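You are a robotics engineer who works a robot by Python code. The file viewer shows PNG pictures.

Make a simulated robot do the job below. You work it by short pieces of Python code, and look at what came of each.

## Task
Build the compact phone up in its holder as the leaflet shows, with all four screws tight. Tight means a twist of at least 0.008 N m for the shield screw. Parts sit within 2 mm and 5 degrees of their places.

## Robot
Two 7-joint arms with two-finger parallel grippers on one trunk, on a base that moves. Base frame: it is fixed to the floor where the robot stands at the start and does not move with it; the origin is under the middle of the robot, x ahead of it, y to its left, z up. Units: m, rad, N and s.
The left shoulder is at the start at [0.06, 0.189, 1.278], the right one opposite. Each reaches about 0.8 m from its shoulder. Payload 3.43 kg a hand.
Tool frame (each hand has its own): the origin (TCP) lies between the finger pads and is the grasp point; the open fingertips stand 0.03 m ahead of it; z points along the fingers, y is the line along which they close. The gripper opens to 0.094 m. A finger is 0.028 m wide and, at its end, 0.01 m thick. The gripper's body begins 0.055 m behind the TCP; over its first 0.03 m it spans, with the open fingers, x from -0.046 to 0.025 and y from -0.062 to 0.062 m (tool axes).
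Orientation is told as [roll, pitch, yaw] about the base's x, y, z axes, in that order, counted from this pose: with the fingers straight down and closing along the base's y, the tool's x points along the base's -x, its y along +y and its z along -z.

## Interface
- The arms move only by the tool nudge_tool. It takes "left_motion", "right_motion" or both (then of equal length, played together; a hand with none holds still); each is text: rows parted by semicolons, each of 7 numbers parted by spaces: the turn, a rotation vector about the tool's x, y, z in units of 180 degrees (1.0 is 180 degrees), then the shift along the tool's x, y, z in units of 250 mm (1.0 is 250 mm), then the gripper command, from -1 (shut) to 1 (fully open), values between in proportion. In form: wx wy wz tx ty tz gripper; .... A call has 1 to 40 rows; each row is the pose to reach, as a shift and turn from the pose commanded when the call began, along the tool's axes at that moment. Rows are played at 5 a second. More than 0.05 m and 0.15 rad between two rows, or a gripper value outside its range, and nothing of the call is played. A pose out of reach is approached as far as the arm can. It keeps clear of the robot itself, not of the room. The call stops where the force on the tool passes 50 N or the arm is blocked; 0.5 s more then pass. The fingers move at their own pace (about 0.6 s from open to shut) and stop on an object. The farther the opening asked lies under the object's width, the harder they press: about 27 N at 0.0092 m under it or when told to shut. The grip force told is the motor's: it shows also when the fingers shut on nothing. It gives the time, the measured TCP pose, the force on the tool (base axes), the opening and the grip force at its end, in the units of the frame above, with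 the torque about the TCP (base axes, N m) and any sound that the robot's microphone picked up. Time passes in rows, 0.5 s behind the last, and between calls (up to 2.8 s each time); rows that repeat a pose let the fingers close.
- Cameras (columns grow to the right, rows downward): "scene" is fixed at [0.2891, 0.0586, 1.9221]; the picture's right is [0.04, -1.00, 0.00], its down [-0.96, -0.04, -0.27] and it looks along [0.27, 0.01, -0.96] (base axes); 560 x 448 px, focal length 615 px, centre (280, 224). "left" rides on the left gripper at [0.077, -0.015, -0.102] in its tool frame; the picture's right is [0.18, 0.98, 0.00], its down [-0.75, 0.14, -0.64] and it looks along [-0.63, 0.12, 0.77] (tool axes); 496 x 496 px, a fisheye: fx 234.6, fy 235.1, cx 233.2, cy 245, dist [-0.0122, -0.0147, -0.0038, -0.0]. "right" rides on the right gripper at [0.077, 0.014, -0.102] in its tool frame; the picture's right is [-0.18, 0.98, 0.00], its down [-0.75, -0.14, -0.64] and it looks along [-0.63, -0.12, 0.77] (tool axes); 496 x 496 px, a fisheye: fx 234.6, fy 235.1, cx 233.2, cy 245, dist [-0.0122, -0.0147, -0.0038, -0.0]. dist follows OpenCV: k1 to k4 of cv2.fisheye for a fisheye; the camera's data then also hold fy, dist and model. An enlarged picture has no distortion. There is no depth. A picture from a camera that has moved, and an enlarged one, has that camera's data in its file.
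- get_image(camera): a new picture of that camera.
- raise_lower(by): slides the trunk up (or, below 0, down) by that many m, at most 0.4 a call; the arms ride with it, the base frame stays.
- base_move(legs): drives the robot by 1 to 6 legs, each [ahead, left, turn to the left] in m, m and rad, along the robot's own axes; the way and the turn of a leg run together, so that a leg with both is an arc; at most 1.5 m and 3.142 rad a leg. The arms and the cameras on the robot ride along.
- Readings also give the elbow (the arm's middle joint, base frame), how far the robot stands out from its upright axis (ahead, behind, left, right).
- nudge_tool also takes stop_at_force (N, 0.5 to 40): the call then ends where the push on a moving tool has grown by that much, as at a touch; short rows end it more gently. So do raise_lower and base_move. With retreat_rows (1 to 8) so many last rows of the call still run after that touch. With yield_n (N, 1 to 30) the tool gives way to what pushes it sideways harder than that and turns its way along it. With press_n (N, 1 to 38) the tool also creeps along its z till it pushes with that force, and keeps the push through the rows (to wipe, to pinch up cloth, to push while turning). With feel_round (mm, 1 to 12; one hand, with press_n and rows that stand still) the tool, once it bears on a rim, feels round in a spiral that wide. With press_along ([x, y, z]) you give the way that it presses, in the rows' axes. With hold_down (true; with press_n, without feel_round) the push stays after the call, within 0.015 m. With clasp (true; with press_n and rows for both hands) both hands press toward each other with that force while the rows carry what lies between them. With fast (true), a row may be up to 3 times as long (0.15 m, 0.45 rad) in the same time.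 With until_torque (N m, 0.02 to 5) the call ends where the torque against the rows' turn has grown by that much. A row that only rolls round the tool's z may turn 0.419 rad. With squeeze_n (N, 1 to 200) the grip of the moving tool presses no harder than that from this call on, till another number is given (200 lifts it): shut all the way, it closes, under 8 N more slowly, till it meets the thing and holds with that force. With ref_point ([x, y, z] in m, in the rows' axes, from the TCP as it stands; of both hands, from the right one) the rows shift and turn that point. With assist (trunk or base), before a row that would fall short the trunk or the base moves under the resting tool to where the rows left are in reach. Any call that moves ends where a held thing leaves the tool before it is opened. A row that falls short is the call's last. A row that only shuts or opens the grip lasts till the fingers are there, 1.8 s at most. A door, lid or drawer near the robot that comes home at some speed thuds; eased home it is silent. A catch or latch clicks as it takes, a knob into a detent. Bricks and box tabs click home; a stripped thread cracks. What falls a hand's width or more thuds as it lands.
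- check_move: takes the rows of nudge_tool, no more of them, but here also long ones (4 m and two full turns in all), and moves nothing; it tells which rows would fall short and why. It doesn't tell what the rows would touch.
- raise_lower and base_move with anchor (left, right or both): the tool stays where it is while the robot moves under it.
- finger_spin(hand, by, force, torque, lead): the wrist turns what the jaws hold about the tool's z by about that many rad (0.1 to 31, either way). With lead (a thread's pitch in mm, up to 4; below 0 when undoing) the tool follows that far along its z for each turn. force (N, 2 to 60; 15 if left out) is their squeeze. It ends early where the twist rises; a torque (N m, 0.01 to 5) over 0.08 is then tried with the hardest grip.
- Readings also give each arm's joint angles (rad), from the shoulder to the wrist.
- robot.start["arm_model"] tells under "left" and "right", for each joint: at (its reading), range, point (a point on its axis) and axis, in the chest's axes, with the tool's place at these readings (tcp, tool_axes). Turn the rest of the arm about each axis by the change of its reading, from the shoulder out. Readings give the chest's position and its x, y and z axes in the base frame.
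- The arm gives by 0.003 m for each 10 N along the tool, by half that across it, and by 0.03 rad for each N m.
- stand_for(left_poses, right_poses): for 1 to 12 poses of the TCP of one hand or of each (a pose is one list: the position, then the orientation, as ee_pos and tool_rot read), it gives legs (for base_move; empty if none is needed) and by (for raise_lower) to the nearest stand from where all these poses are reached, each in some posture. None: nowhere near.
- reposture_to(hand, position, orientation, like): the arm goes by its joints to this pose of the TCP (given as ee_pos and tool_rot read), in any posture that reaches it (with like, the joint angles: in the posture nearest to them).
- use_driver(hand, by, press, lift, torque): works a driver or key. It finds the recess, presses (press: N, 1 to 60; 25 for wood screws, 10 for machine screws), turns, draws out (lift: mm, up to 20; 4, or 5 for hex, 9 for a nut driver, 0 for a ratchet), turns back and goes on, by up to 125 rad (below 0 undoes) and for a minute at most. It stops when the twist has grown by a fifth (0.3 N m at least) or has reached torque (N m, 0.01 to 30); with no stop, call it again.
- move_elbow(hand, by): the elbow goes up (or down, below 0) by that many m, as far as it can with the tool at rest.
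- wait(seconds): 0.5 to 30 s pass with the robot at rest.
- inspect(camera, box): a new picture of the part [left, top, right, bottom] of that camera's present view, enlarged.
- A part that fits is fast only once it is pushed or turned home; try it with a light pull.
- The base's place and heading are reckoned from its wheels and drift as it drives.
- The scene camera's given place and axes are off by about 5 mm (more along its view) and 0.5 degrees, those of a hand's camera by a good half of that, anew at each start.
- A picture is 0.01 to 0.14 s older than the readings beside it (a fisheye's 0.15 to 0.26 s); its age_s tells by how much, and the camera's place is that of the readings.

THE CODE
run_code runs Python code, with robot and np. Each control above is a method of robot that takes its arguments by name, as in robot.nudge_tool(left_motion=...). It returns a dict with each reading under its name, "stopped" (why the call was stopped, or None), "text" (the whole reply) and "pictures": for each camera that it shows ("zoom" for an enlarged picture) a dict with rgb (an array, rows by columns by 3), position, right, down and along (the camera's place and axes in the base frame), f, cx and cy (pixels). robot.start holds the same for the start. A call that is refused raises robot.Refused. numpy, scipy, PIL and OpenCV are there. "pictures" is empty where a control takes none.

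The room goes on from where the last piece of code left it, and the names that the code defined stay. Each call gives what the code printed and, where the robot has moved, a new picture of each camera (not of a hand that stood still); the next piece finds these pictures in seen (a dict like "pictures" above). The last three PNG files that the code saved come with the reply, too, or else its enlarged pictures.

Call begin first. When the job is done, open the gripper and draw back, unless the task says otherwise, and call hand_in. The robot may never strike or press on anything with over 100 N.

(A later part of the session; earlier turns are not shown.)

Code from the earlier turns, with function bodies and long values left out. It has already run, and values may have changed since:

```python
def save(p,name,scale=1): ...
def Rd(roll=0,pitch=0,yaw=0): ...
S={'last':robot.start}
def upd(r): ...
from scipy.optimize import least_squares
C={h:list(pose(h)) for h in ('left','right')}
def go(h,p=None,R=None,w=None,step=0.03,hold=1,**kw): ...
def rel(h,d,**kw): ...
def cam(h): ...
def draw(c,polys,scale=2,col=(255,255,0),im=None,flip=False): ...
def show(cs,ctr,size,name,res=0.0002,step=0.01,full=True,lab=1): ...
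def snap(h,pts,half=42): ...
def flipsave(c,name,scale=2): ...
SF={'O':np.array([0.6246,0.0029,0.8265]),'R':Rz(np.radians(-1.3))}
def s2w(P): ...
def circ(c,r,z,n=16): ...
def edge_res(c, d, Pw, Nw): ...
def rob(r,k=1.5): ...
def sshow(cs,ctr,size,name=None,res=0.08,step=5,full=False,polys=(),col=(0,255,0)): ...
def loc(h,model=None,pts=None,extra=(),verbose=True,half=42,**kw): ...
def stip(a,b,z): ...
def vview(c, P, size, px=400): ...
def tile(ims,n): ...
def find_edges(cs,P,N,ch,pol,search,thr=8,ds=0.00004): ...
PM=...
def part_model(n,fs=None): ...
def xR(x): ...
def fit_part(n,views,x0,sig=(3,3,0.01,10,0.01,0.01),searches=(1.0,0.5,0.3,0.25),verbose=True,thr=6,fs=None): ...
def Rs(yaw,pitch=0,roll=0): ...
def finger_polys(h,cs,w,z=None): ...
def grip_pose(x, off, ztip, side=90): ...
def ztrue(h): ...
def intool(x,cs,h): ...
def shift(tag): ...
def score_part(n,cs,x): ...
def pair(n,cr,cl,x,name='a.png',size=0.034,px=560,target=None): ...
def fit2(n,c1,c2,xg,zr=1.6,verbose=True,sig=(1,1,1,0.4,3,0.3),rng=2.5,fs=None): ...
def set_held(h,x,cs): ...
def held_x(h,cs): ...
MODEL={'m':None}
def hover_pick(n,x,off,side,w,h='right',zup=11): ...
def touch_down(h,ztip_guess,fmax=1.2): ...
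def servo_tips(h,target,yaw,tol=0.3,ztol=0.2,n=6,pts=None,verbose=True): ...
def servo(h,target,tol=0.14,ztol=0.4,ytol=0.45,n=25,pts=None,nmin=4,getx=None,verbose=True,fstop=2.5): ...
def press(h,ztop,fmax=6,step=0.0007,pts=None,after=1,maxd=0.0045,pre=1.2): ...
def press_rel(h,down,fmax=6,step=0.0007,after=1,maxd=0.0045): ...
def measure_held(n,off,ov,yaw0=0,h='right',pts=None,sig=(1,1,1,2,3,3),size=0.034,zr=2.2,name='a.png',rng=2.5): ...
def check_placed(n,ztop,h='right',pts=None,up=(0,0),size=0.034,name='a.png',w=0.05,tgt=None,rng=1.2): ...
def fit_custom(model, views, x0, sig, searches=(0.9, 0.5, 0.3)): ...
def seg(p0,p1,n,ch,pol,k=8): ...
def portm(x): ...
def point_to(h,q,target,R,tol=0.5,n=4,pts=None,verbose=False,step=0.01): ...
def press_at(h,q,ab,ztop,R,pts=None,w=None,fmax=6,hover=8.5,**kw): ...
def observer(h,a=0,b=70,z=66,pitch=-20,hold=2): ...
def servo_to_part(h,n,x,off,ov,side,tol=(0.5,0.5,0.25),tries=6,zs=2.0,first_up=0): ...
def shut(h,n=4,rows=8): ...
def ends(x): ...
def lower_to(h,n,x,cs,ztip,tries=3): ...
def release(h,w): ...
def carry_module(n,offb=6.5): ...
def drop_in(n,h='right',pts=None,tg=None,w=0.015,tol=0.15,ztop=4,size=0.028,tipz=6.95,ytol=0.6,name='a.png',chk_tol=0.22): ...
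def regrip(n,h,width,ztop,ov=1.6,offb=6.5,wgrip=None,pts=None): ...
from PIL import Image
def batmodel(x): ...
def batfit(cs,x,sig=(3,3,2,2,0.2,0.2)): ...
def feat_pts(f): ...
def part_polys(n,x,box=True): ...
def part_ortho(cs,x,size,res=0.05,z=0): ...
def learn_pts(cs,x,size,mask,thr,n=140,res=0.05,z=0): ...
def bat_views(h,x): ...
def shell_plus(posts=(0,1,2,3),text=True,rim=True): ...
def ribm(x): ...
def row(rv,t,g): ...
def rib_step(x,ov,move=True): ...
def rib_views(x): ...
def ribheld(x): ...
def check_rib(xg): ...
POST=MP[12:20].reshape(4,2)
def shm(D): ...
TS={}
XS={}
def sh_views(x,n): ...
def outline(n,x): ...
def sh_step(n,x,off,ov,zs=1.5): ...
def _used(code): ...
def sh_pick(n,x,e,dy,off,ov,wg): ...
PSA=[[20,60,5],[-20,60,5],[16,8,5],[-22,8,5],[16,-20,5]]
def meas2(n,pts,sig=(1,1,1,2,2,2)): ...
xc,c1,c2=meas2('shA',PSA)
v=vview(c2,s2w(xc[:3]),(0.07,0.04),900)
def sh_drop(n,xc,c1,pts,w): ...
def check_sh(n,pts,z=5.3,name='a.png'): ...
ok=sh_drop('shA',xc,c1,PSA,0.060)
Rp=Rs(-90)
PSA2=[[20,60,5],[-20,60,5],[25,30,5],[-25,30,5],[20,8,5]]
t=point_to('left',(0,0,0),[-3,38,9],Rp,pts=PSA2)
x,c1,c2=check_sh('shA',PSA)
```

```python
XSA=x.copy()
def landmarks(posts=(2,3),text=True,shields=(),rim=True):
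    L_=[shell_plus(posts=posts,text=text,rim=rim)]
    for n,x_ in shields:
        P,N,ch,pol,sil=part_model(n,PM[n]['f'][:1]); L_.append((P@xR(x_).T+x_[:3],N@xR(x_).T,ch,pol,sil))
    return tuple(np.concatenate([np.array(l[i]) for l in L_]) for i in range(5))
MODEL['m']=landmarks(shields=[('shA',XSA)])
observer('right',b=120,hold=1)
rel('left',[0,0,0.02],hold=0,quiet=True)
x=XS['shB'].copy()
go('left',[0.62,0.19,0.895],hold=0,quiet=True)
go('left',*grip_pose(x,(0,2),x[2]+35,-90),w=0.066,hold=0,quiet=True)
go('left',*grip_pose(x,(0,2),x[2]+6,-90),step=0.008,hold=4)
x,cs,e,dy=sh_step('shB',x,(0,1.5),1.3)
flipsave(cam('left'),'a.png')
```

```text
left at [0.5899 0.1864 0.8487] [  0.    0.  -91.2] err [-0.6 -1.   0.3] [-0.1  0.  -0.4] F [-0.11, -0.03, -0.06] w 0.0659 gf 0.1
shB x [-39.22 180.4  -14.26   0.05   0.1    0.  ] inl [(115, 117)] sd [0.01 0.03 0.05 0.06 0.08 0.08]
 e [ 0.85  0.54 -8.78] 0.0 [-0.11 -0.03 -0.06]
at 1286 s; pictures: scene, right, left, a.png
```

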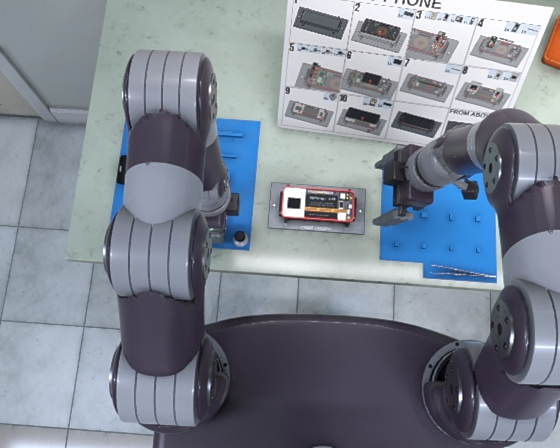

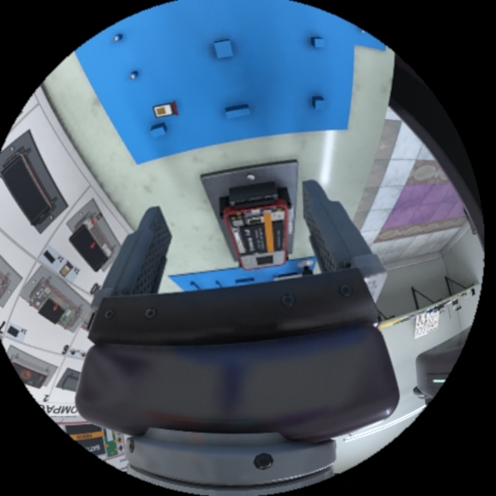

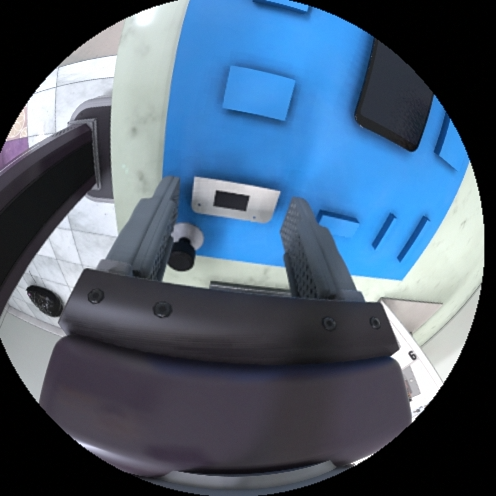

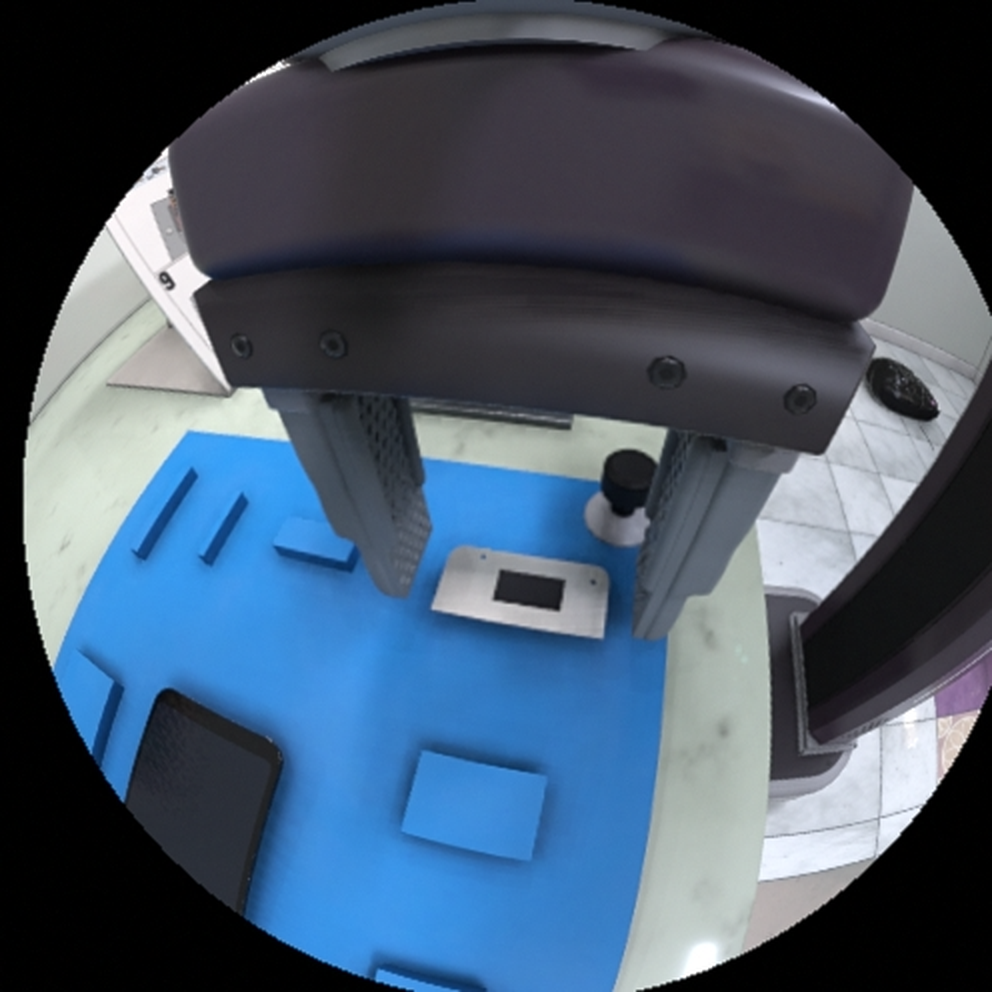

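```python
x,cs=sh_pick('shB',x,e,dy,(0,1.5),1.3,0.0523)
it=intool(x,cs,'left')
assert abs(it[1])<0.6 and 1<-it[2]<4 and abs(x[4])<3 and abs(x[5])<3
rel('left',[0,0,0.035],hold=0,quiet=True)
go('left',[0.625,0.15,0.888],hold=0,quiet=True,step=0.025)
go('left',stip(TS['shB'][0],TS['shB'][1]-it[0],26),Rs(-90),step=0.025,hold=0,quiet=True)
go('left',stip(TS['shB'][0],TS['shB'][1]-it[0],14),Rs(-90),step=0.01,hold=4)
MODEL['m']=landmarks(posts=(),shields=[('shA',XSA)])
PSB=[[20,-12,5],[-24,-12,5],[20,16,5],[-24,16,5],[0,44,5],[15,-62,6],[-15,-62,6]]
xc,c1,c2=meas2('shB',PSB)
v=vview(c2,s2w(xc[:3]),(0.07,0.04),900); save(np.array(draw(v,[s2w(p) for p in outline('shB',xc)],1,(0,255,0))),'b.png')
```

```text
shB x [-39.62 179.91 -14.02   0.13  -0.01  -0.03] inl [(115, 116)] sd [0.01 0.04 0.06 0.06 0.08 0.08]
 e [-0.48 -1.11  0.13] 0.01 [ 0.08 -0.22 -0.12]
shB x [-40.28 179.91 -14.34   0.1   -0.02  -0.01] inl [(114, 118)] sd [0.01 0.03 0.05 0.06 0.07 0.08]
 e [-0.46 -0.15  0.53] 0.06 [-0.04  0.13  0.57]
shB x [-40.05 179.97 -14.25   0.1   -0.03  -0.04] inl [(115, 116)] sd [0.01 0.03 0.05 0.06 0.07 0.08]
 e [ 0.22  0.02 -0.06] 0.02 [ 0.06 -0.27 -0.02]
left at [0.5898 0.1857 0.8405] [  0.    0.  -91.2] err [-0.9  0.5 -1.6] [-0.1 -0.2 -0.3] F [-0.06, 0.25, -0.19] w 0.0544 gf 4.5
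left at [0.5898 0.1857 0.8525] [  0.    0.  -91.2] err [-0.5  0.3 -0.5] [-0.1 -0.2 -0.3] F [0.25, -0.5, 0.0] w 0.0544 gf 5.0
shB x [-40.57 180.39  -1.27   0.38   0.47   0.73] inl [(111, 116)] sd [0.01 0.04 0.06 0.08 0.11 0.13]
in tool [-1.1066 -0.0154 -2.4032]
left at [ 0.623  -0.0456  0.8704] [  0.    0.  -91.6] err [-1.1 -0.8 -0.6] [ 0.   0.1 -0.3] F [-0.18, -0.19, -0.11] w 0.0544 gf 4.6
loc n 160 inl 159 med 0.018 e [-0.04  0.03 -0.09] [-0.35  0.   -0.48]
loc n 112 inl 112 med 0.024 e [-0.02  0.02  0.04] [-1.13  0.92  0.58]
shB x [ -1.37 -50.9   15.35  -0.18  -0.34   1.09] inl [(112, 116)] sd [0.01 0.04 0.06 0.08 0.12 0.13]
shB x [ -1.44 -50.82  15.48  -0.17  -0.33   1.08] inl [(105, 115), (85, 94)] sd [0.01 0.01 0.01 0.03 0.05 0.03]
pred [ -1.41 -50.56  15.88  -0.08   0.44   0.85] in tool [-1.365  -0.0371 -1.9983]
at 1299 s; pictures: scene, left, a.png, b.png
```

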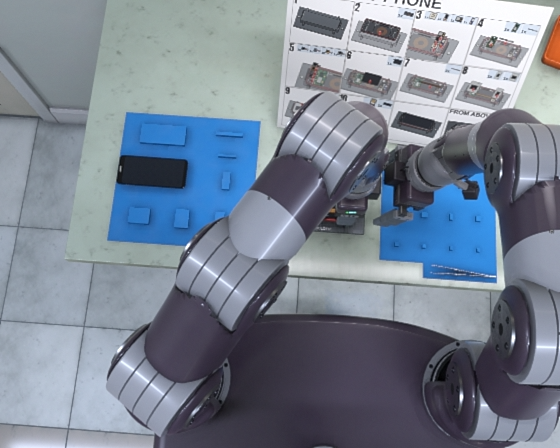

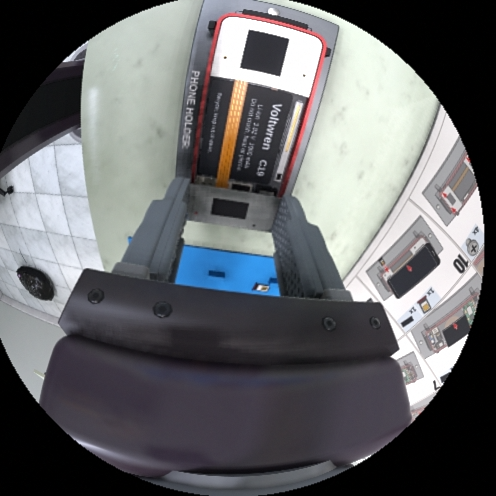

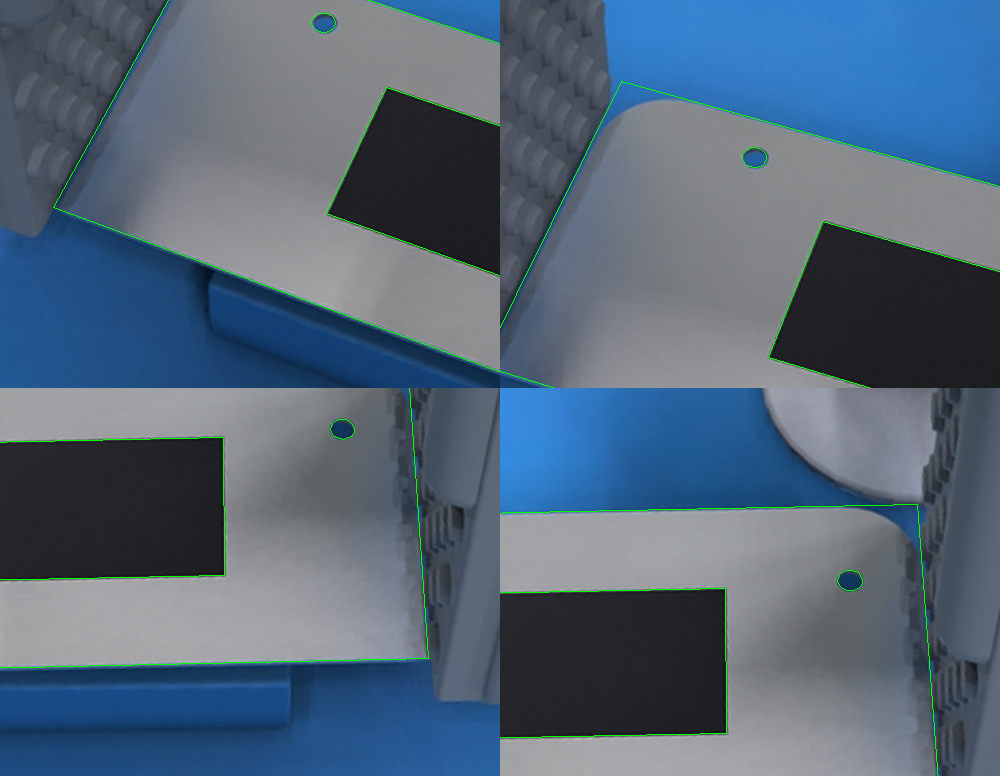

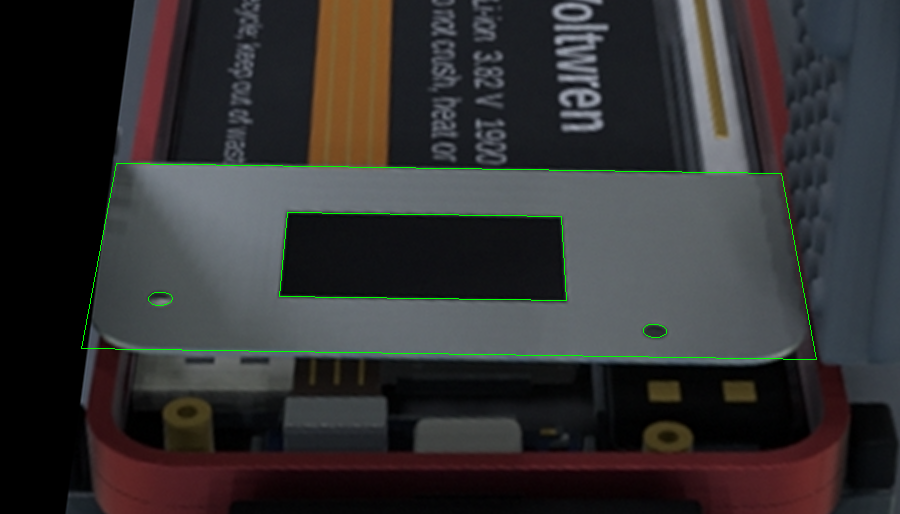

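```python
TSB0=TS['shB'].copy(); TS['shB']=TSB0+[0.05,0.06]
ok=sh_drop('shB',xc,c1,PSB,0.060); TS['shB']=TSB0
if ok: x,c1,c2=check_sh('shB',PSB)
else: save(np.zeros((8,8,3),np.uint8),'a.png')
```

```text
servo False tries 4 last err [-0.29 -0.16  0.34 -0.3 ] sd [0.33 0.33 0.34 0.23] tips z 8.66 F [-0.17 -0.21 -0.17]
servo True tries 31 last err [ 0.1   0.07 -0.12 -0.07] sd [0.3  0.26 0.36 0.24] tips z 7.03 F [ 0.17  0.16 -0.09]
loc n 172 inl 172 med 0.020 e [ 0.1   0.01 -0.15] [-0.15  0.16 -0.32]
loc n 110 inl 108 med 0.021 e [0.03 0.   0.04] [-1.1   0.86  0.41]
shB x [  0.02 -50.22   9.04  -0.12   0.55   1.43] inl [(119, 120)] sd [0.01 0.04 0.06 0.08 0.11 0.13]
shB x [ -0.03 -50.23   9.     0.08   0.32   1.15] inl [(115, 118), (95, 107)] sd [0.01 0.01 0.01 0.03 0.05 0.03]
pred [ -0.04 -50.29   9.03   0.07  -0.06   1.14] in tool [-1.2962 -0.0255 -1.9885]
off [-0.0966 -0.0043] 0.08053171166074957
left at [ 0.6244 -0.0452  0.8632] [  0.    0.  -91.5] err [-0.8 -0.6  0.5] [ 0.2  0.2 -0.1] F [-0.12, -0.06, 0.04] w 0.0601 gf 0.0
loc n 184 inl 184 med 0.023 e [ 0.13 -0.07 -0.12] [-0.41  0.73 -0.2 ]
loc n 139 inl 139 med 0.019 e [-0.04  0.07  0.05] [-0.98  0.95  0.61]
shB x [ -0.15 -50.07   5.26   0.2   -1.05   0.14] inl [(90, 90), (87, 87)] sd [0.01 0.01 0.01 0.03 0.08 0.03]
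off [-0.16  0.22]
hole [ 15.29 -59.67   5.4 ] off post [-0.13  0.26]
hole [-22.03 -56.58   5.43] off post [-0.14  0.15]
at 1352 s; pictures: scene, left, a.png
```

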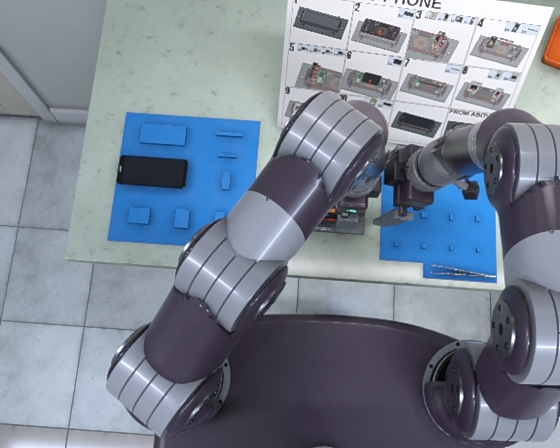

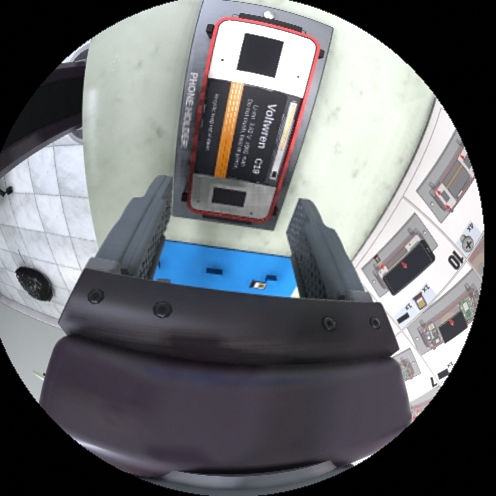

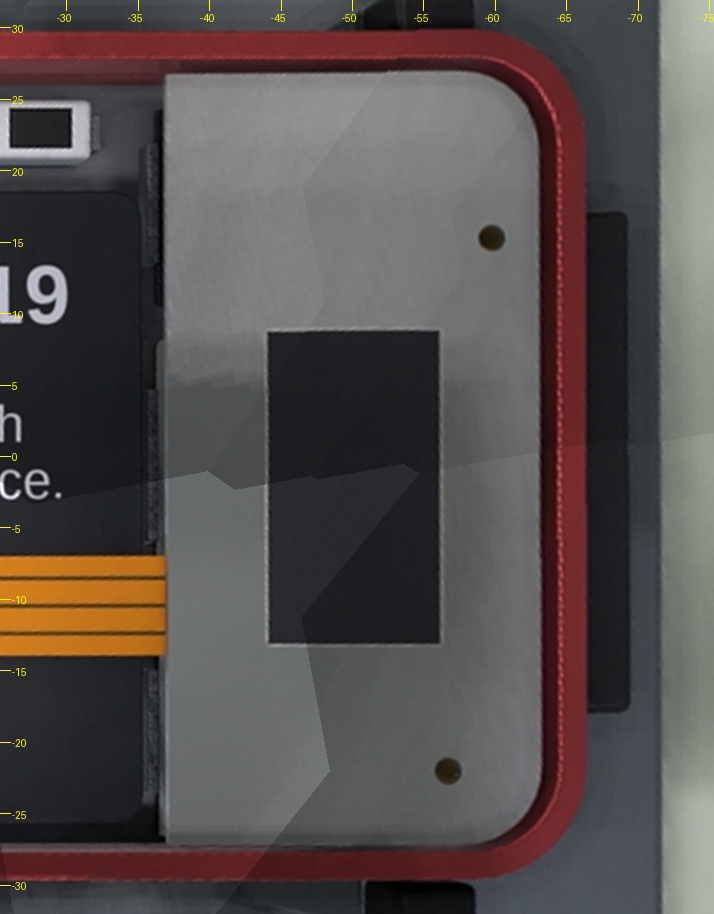

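```python
heard=press_at('left',(0,0,0),(-2,-48),5.35,Rs(-90),pts=PSB,w=0.010,fmax=5,step=0.0005)
go('left',w=0.075,hold=4,quiet=True)
x,c1,c2=check_sh('shB',PSB)
```

```text
point at [ -1.6  -47.77   8.48]
NOTE ['heard: snap']
press [(2.1, -0.0), (2.6, -0.3), (3.1, -0.3), (3.6, 1.0), (4.1, 2.4)] heard True F [0.52 0.94 2.54]
loc n 184 inl 184 med 0.021 e [ 0.13 -0.04 -0.03] [-0.19  0.17 -0.28]
loc n 141 inl 138 med 0.019 e [-0.03  0.06  0.1 ] [-0.71  1.16  0.6 ]
shB x [  0.02 -50.3    5.42   0.14  -0.22   0.03] inl [(90, 90), (81, 81)] sd [0.01 0.01 0.01 0.03 0.08 0.04]
off [ 0.   -0.02]
hole [ 15.44 -59.92   5.45] off post [0.02 0.01]
hole [-21.87 -56.79   5.46] off post [ 0.02 -0.06]
at 1367 s; pictures: scene, a.png
```

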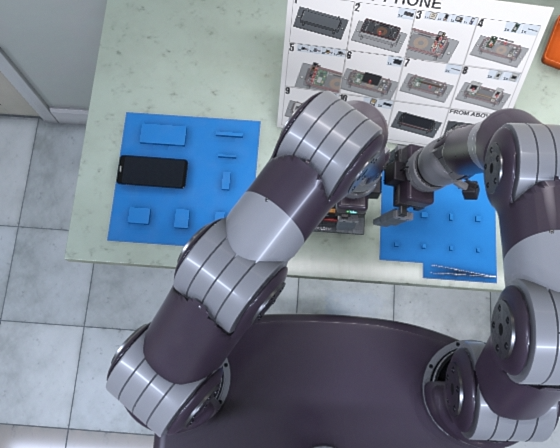

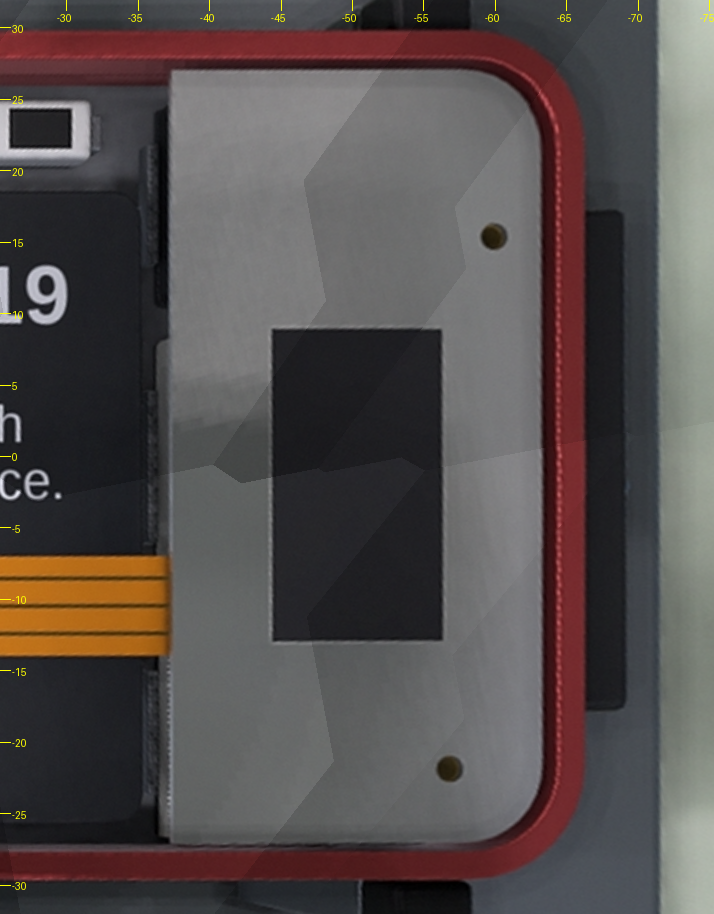

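```python
XSB=x.copy()
MODEL['m']=landmarks(posts=(),shields=[('shA',XSA),('shB',XSB)])
rel('left',[0,0,0.03],hold=0,quiet=True)
observer('left',b=110,hold=1)
print(S['last']['right_joint angles'], S['last']['left_joint angles'])
go('right',[0.62,-0.17,0.93],Rd(0,0,60),hold=0,quiet=True)
go('right',[0.585,-0.28,0.93],Rd(0,0,0),hold=4)
print(S['last']['right_joint angles'])
cr=snap('right',[[0.663,-0.362,0.90],[0.663,-0.362,0.86],[0.663,-0.362,0.82]]+[[0.679,y_,0.81] for y_ in (-0.198,-0.232,-0.266,-0.298)])
flipsave(cam('right'),'b.png')
save(tile([vview(c_,P,(0.05,0.06),450) for c_,P in zip(cr[:3],[[0.663,-0.362,0.90],[0.663,-0.362,0.86],[0.663,-0.362,0.82]])],3),'a.png')
```

```text
[-0.007, 0.335, 1.114, 1.377, 0.894, 0.457, -2.374] [-0.016, 0.546, 0.752, 1.616, 1.019, 0.414, -2.564]
right at [ 0.585 -0.28   0.93 ] [-0.  0. -0.] err [-1.8 -0.7 -0.1] [-0.2  0.1 -0.1] F [-0.24, -0.09, 0.06] w 0.0939 gf 0.1
[0.309, 0.436, 0.562, 1.986, -0.028, 0.157, -0.281]
at 1374 s; pictures: scene, right, left, b.png, a.png
```

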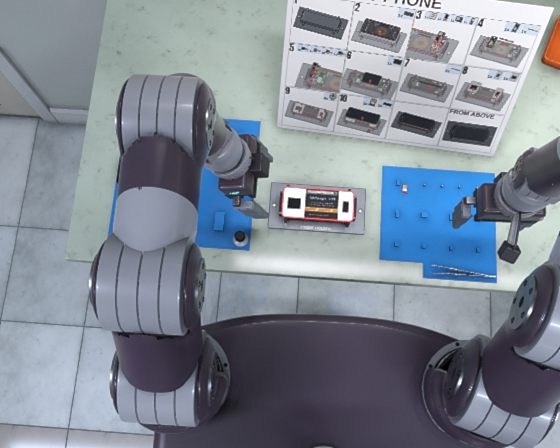

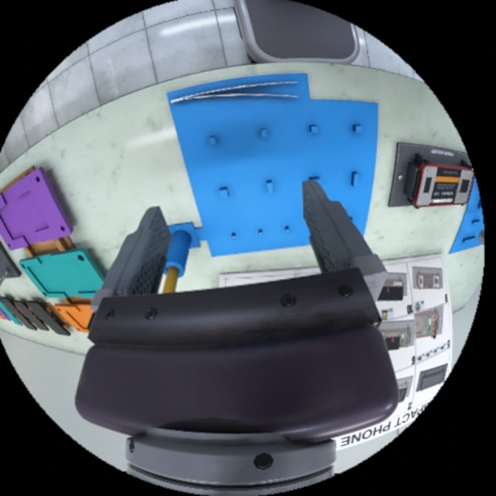

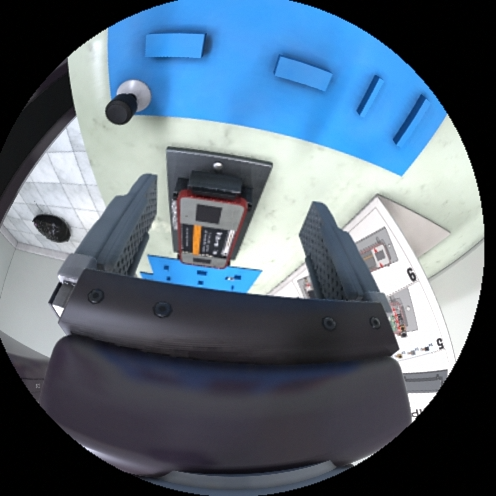

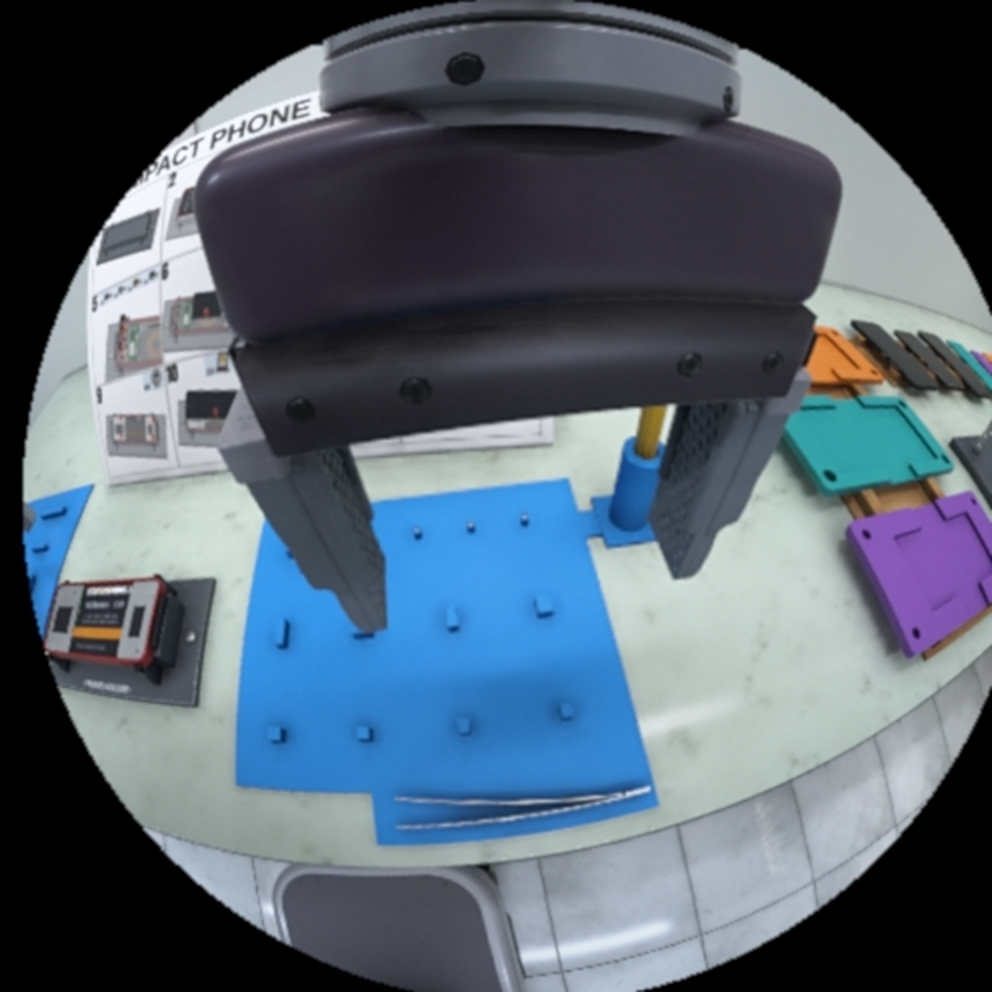

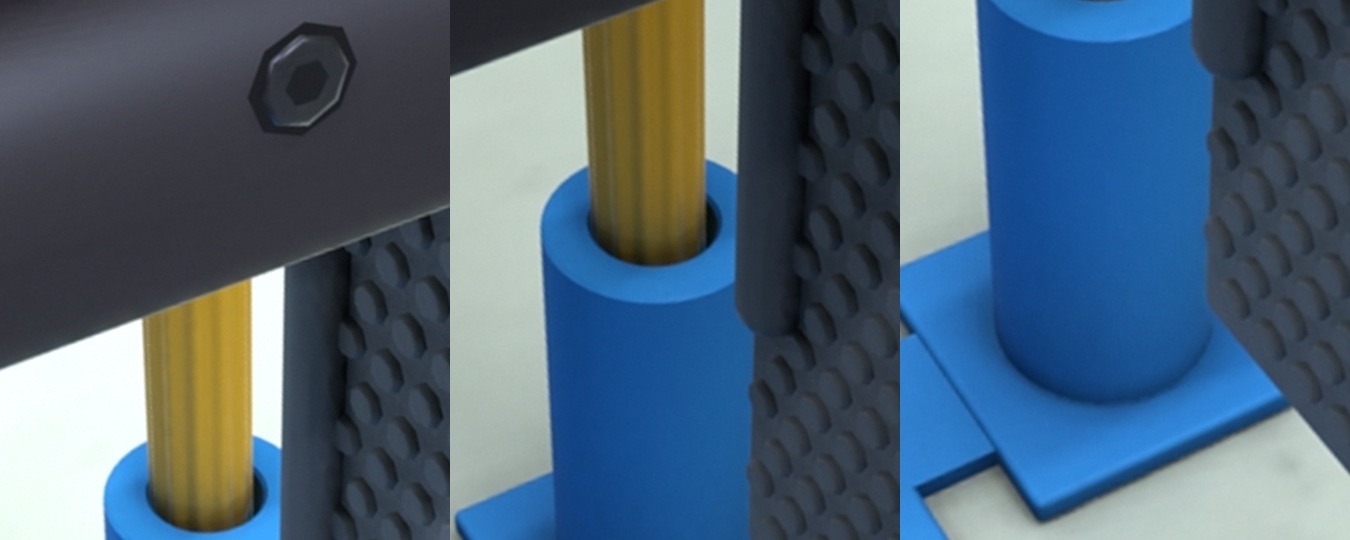

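```python
SCW=[np.array([0.679,y_,0.812]) for y_ in (-0.198,-0.232,-0.266,-0.298)]
DV1=cr
go('right',[0.615,-0.355,1.0],Rd(0,0,0),hold=4)
print(S['last']['right_joint angles'])
PD=[[0.663,-0.362,0.915],[0.663,-0.362,0.865],[0.663,-0.362,0.81]]
DV2=snap('right',PD)
flipsave(cam('right'),'b.png')
save(np.vstack([tile([vview(c_,P,(0.05,0.06),450) for c_,P in zip(DV2,PD)],3),tile([vview(c_,P,(0.016,0.016),450) for c_,P in zip(DV1[4:],SCW[1:])],3)]),'a.png')
```

```text
right at [ 0.615 -0.355  1.   ] [-0.  0.  0.] err [-1.2  0.2  0. ] [-0.1  0.1 -0.1] F [-0.28, -0.11, 0.15] w 0.0939 gf 0.1
[0.487, 0.393, 0.398, 1.874, -0.003, 0.475, -0.487]
at 1376 s; pictures: scene, right, b.png, a.png
```

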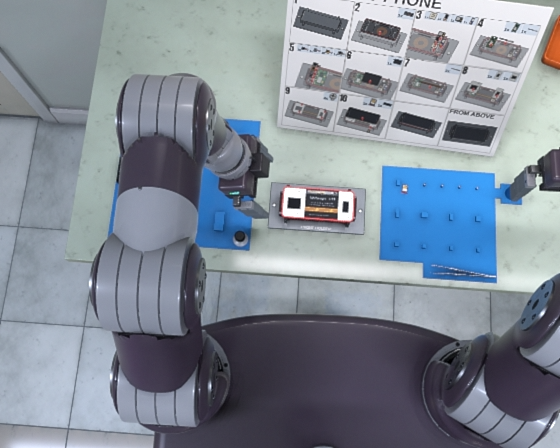

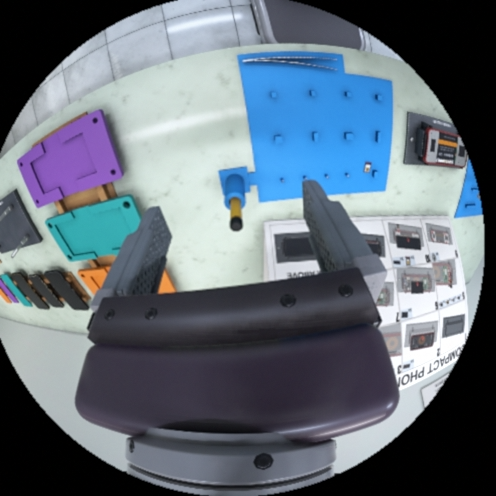

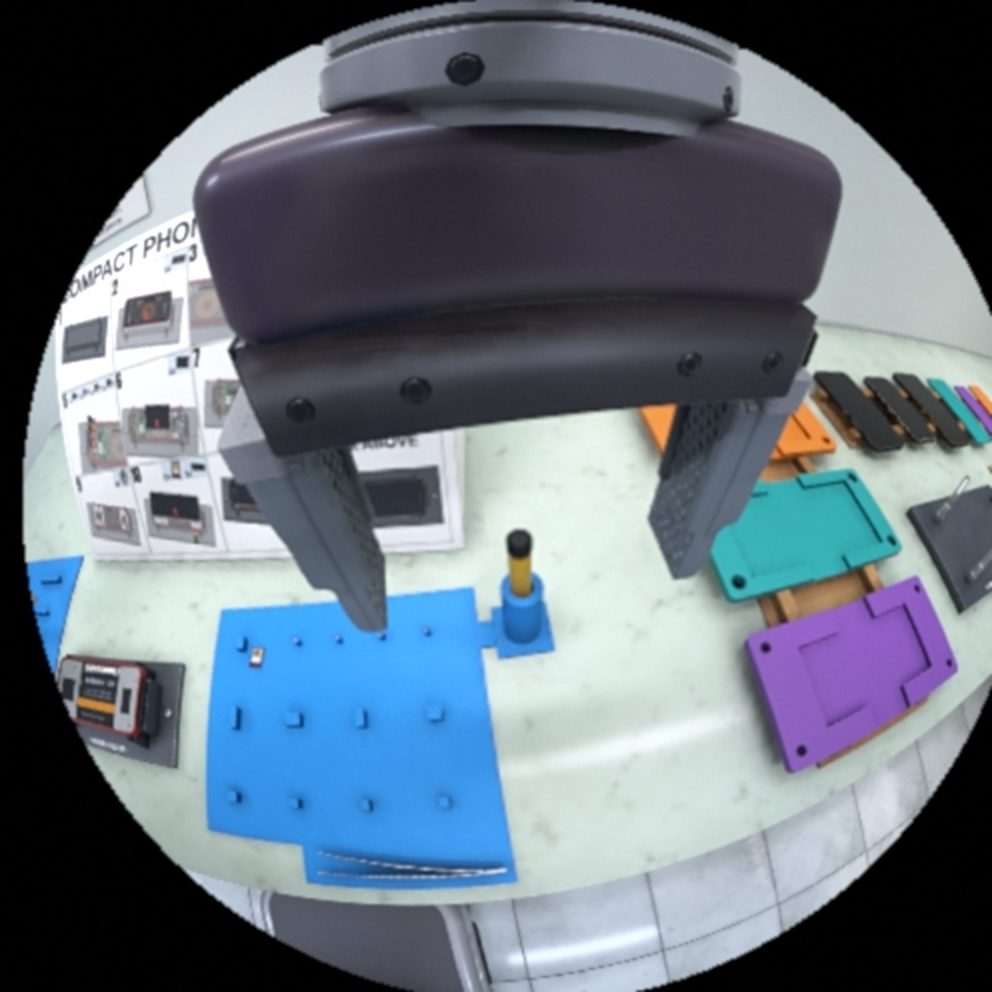

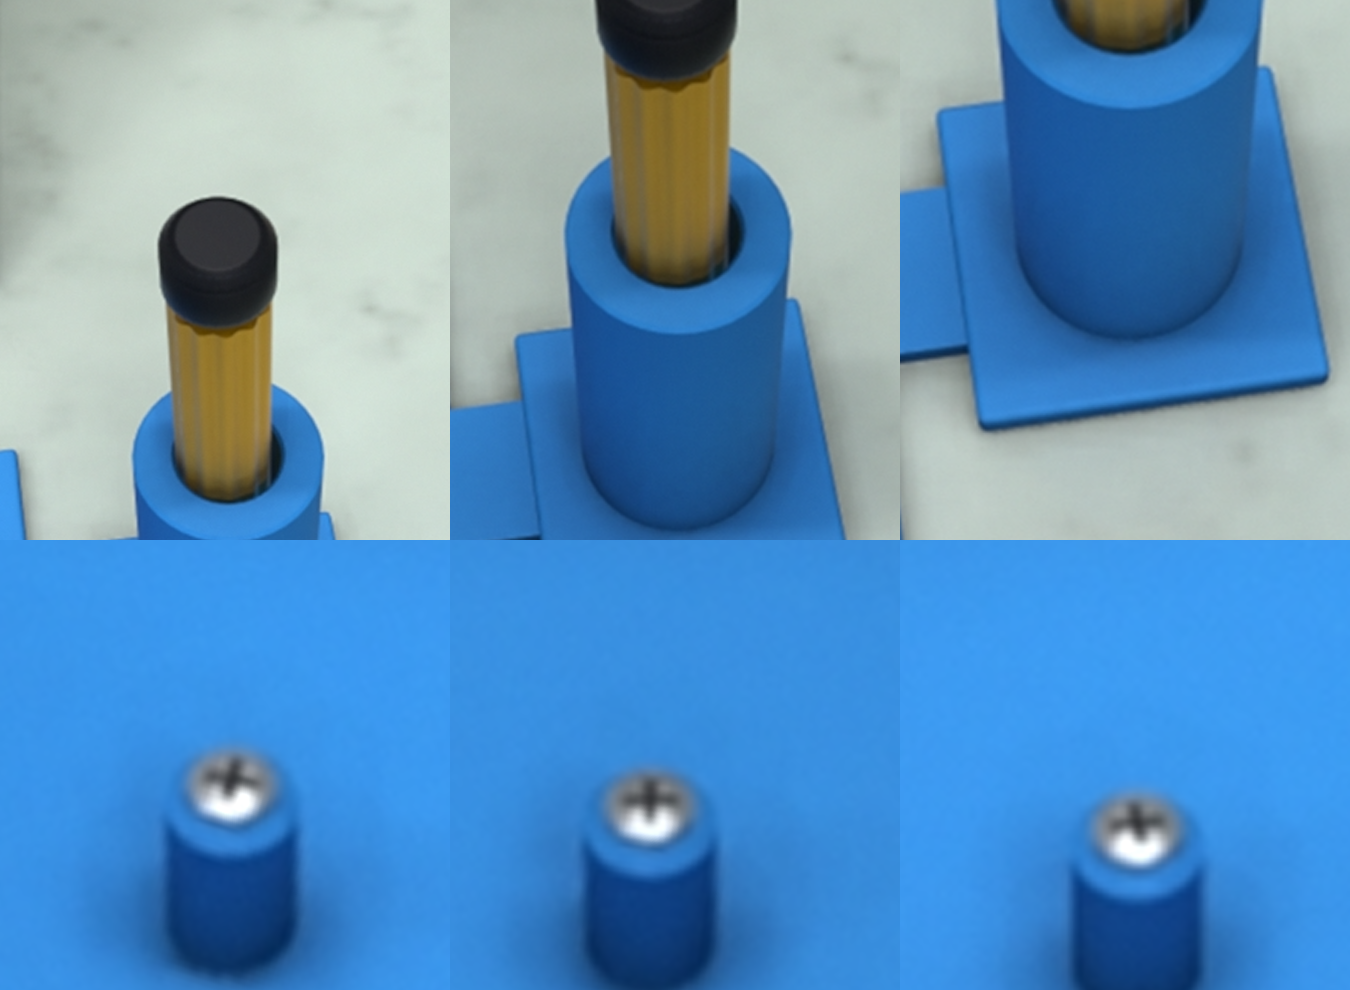

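```python
r=upd(robot.wait(seconds=1)); print(r['text']); print(r.keys())
for j in robot.start['arm_model']['right']['joints'] if 'joints' in robot.start['arm_model']['right'] else [robot.start['arm_model']['right']]: print(j)
TQ=[]
for k in range(8):
    r=upd(robot.wait(seconds=0.5)); TQ.append([r[k_] for k_ in r if k_.startswith('right') and 'torque' in k_][0])
print(np.array(TQ))
Image.new('RGB',(8,8)).save('t.png')
```

```text
time: 1376.8
left_ee_pos: [0.6411, 0.1131, 0.893]
left_tool_rot: [0.004, -0.347, -1.6]
left_force: [-0.3, 0.2, -0.1]
left_mean force: [0.02, -0.28, -0.03]
left_wrist_torque: [0.03, 0.03, 0.04]
left_gripper_width: 0.094
left_gripper_force: 0.1
left_joint angles: [-0.016, 0.548, 0.75, 1.618, 1.019, 0.412, -2.562]
left_elbow: [0.5474, 0.1838, 1.3409]
right_ee_pos: [0.6139, -0.3547, 0.9999]
right_tool_rot: [-0.002, 0.001, -0.001]
right_force: [-0.2, -0.8, -0.2]
right_mean force: [-0.38, 0.18, 0.16]
right_wrist_torque: [-0.01, 0.04, 0.03]
right_gripper_width: 0.0939
right_gripper_force: 0.0
right_joint angles: [0.487, 0.393, 0.398, 1.874, -0.003, 0.475, -0.485]
right_elbow: [0.4776, -0.2813, 1.4316]
trunk travel left (down, up): [-0.769, 0.221]
robot x, y, heading: [0.2393, 0.0001, -0.003]
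stands out: [0.462, 0.246, 0.255, 0.417]
chest position: [0.2432, -0.0004, 1.1964]
chest axes: [[1.0, -0.001, -0.0016], [0.001, 1.0, 0.0006], [0.0016, -0.0006, 1.0]]
dict_keys(['stopped', 'text', 'time', 'left_ee_pos', 'left_tool_rot', 'left_force', 'left_mean force', 'left_wrist_torque', 'left_gripper_width', 'left_gripper_force', 'left_joint angles', 'left_elbow', 'right_ee_pos', 'right_tool_rot', 'right_force', 'right_mean force', 'right_wrist_torque', 'right_gripper_width', 'right_gripper_force', 'right_joint angles', 'right_elbow', 'trunk travel left (down, up)', 'robot x, y, heading', 'stands out', 'chest position', 'chest axes', 'pictures'])
{'at': [0.68871, 0.47909, 0.4475, 1.81898, -0.00017, 0.39602, -0.68853], 'range': [[-2.25147, 2.25147], [-0.31416, 2.70526], [-0.45379, 1.65806], [0.03491, 2.56563], [-2.86234, 2.86234], [-2.00713, 0.95993], [-3.00197, 3.00197]], 'point': [[0.0587, -0.1888, -0.0995], [0.0586, -0.1888, 0.0005], [0.115, -0.2353, 0.1414], [0.229, -0.3293, 0.2091], [0.2795, -0.3708, 0.1427], [0.3345, -0.4159, -0.0269], [0.3346, -0.4159, -0.0969]], 'axis': [[0.0011, 0.0, -1.0], [0.6355, 0.7721, 0.0007], [0.6355, 0.7721, 0.0007], [0.6355, 0.7721, 0.0007], [0.2989, -0.2452, -0.9223], [0.6354, 0.7722, 0.0007], [0.0011, -0.0001, -1.0]], 'slides': [False, False, False, False, False, False, False], 'tcp': [0.3347, -0.4159, -0.2319], 'tool_axes': [[-1.0, 0.0, -0.0011], [0.0, 1.0, -0.0001], [0.0011, -0.0001, -1.0]]}
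[[ 0.   -0.02  0.  ]
 [ 0.   -0.01 -0.03]
 [ 0.02  0.03  0.03]
 [-0.01  0.01 -0.02]
 [ 0.02  0.01  0.02]
 [-0.01  0.01  0.01]
 [-0.02  0.01  0.01]
 [-0.02  0.    0.03]]
at 1381 s; pictures: scene, t.png
```

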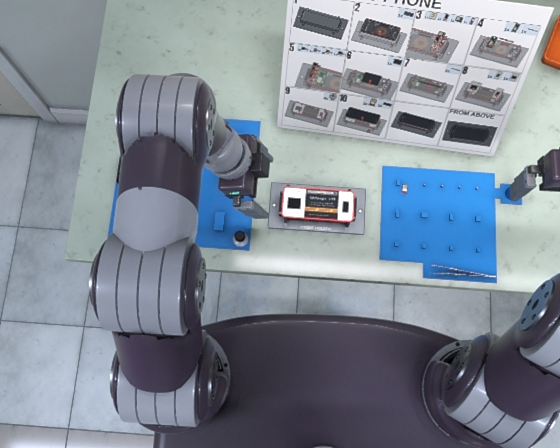

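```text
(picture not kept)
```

```python
go('right',[0.66,-0.39,0.985],Rd(0,0,90),hold=4); print(S['last']['right_joint angles'])
DV3=snap('right',PD)
def cyl_edges(cs,p0,p1,rad,ts,ch,pol):
    # silhouette points of a cylinder from p0 to p1
    ax=(p1-p0)/np.linalg.norm(p1-p0); P=[];N=[]
    for t_ in ts:
        c_=p0+(p1-p0)*t_; v_=c_-cs[0]['position']; n_=np.cross(ax,v_); n_/=np.linalg.norm(n_)
        for s_ in (-1,1): P.append(c_+s_*rad*n_); N.append(s_*n_)
    return np.array(P),np.array(N),[ch]*len(P),np.full(len(P),pol)
def circ_w(c_,rad,n=24,ch='any',pol=0,sel=None):
    P,N=circ(c_[:2],rad,c_[2],n)
    if sel is not None: k=sel(N); P=P[k]; N=N[k]
    return P,N,[ch]*len(P),np.full(len(P),pol)
def joinm(L_): return np.vstack([l[0] for l in L_]),np.vstack([l[1] for l in L_]),sum([list(l[2]) for l in L_],[]),np.concatenate([l[3] for l in L_])
def fit_world(model,views,x0,sig,searches=(1.5,0.8,0.5,0.3),thr=5,verbose=True):
    x0=np.array(x0,float); x=x0.copy()
    for se in searches:
        ob=[find_edges(cs,P,N,ch,pol,se*1e-3,thr)[:2] for cs,(P,N,ch,pol) in zip(views,model(x))]
        def res(x): return [edge_res(cs[0],d[ok],P[ok],N[ok]) for cs,(P,N,ch,pol),(d,ok) in zip(views,model(x),ob)]
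        s=least_squares(lambda x:np.r_[rob(np.concatenate(res(x))/(max(se/8,0.05)*1e-3)),(x-x0)/np.array(sig)],x); x=s.x
    if verbose: print('x',x.round(2),'inl',[(int((abs(r)<1e-4).sum()),len(r)) for r in res(x)],'sd',np.sqrt(np.diag(np.linalg.inv(s.jac.T@s.jac))).round(2))
    return x
ims=[]
for V in (DV2,DV3):
    ims.append(np.hstack([show(V,[0.663,-0.362,z_],0.04,None,res=0.0001,step=0.005,full=False) for z_ in (0.916,0.859,0.8035)]))
save(np.vstack(ims),'a.png')
```

```text
right at [ 0.66  -0.39   0.985] [ 0.  0. 90.] err [-1.2  0.4  0.1] [0.2 0.1 0.2] F [-0.08, -0.18, -0.1] w 0.0939 gf 0.0
[0.513, 0.574, 0.349, 1.644, 0.002, 0.578, -2.089]
at 1385 s; pictures: scene, right, a.png
```

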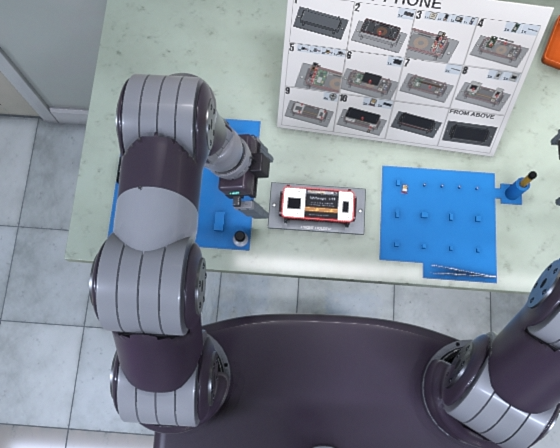

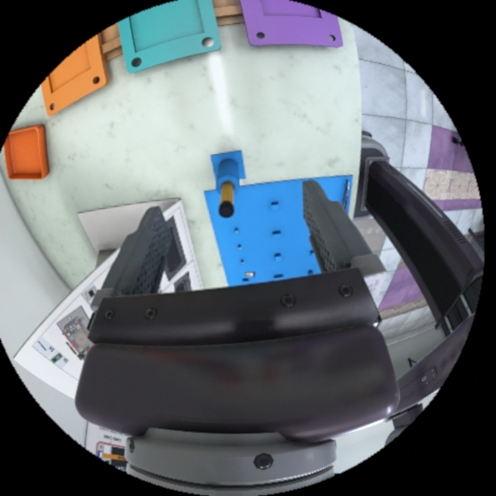

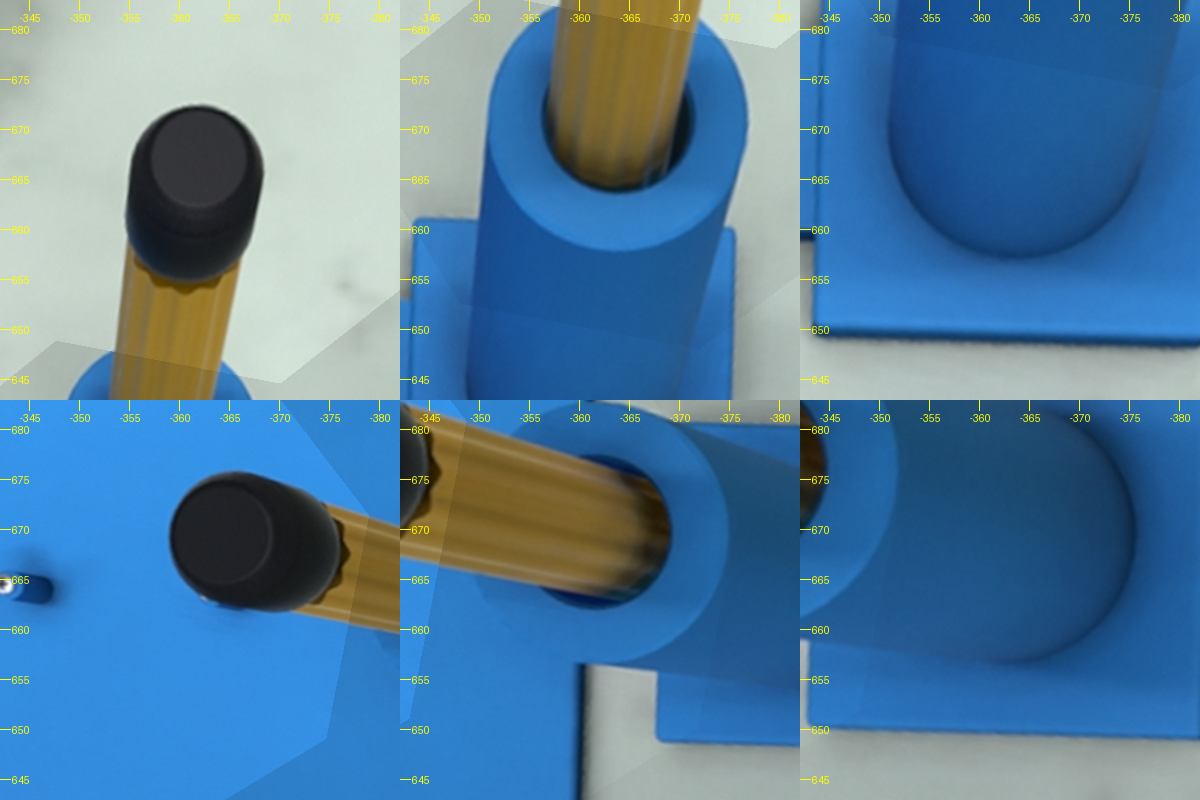

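```python
def tri_w(obs):
    A_=np.zeros((3,3)); b_=np.zeros(3)
    for c_,P_ in obs:
        d_=np.array(P_)-c_['position']; d_/=np.linalg.norm(d_); M_=np.eye(3)-np.outer(d_,d_); A_+=M_; b_+=M_@c_['position']
    Q=np.linalg.solve(A_,b_); return Q,[np.linalg.norm(np.cross(Q-c_['position'],(np.array(P_)-c_['position'])/np.linalg.norm(np.array(P_)-c_['position']))) for c_,P_ in obs]
CAP,e_=tri_w([(DV2[0],[0.667,-0.3619,0.916]),(DV3[0],[0.6692,-0.3645,0.916])]); print(CAP,e_)
TUBE,e_=tri_w([(DV2[0],[0.6709,-0.3639,0.859]),(DV3[0],[0.6697,-0.3617,0.859])]); print(TUBE,e_)
def drvm(x):
    cap=x[:3]*1e-3; tb=x[3:6]*1e-3; low=np.r_[x[6:8]*1e-3,tb[2]]; o=[]
    for V in (DV2,DV3):
        cd=V[0]['position']-tb; cd[2]=0; cd/=np.linalg.norm(cd)
        o.append(joinm([circ_w(cap,x[8]*1e-3,24,'lum',-1),circ_w(tb,x[9]*1e-3,32,'any',0,lambda N:N@cd>-0.5),cyl_edges(V,low,cap,x[10]*1e-3,np.linspace(0.15,0.75,14),'gold',-1)]))
    return o
XD=fit_world(drvm,[DV2,DV3],np.r_[CAP*1e3,TUBE*1e3,TUBE[:2]*1e3,4.8,13,6.1],[1]*11,searches=(0.8,0.5,0.3))
ims=[]
for V,m_ in zip((DV2,DV3),drvm(XD)):
    v=vview(V[0],[0.669,-0.363,0.893],(0.05,0.06),600); ims.append(np.array(draw(v,[[p] for p in m_[0]],1,(255,0,0))))
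save(np.hstack(ims),'a.png')
```

```text
[ 0.6697 -0.3623  0.9123] [np.float64(8.815341261646761e-05), np.float64(8.81534126165711e-05)]
[ 0.6692 -0.3635  0.8624] [np.float64(0.00017979090857913214), np.float64(0.00017979090857906635)]
x [ 669.93 -362.38  912.    669.21 -363.45  862.2   669.58 -362.87    4.89   12.88    6.31] inl [(68, 70), (37, 52)] sd [0.02 0.02 0.04 0.02 0.02 0.06 0.02 0.02 0.01 0.01 0.01]
at 1385 s; pictures: a.png
```

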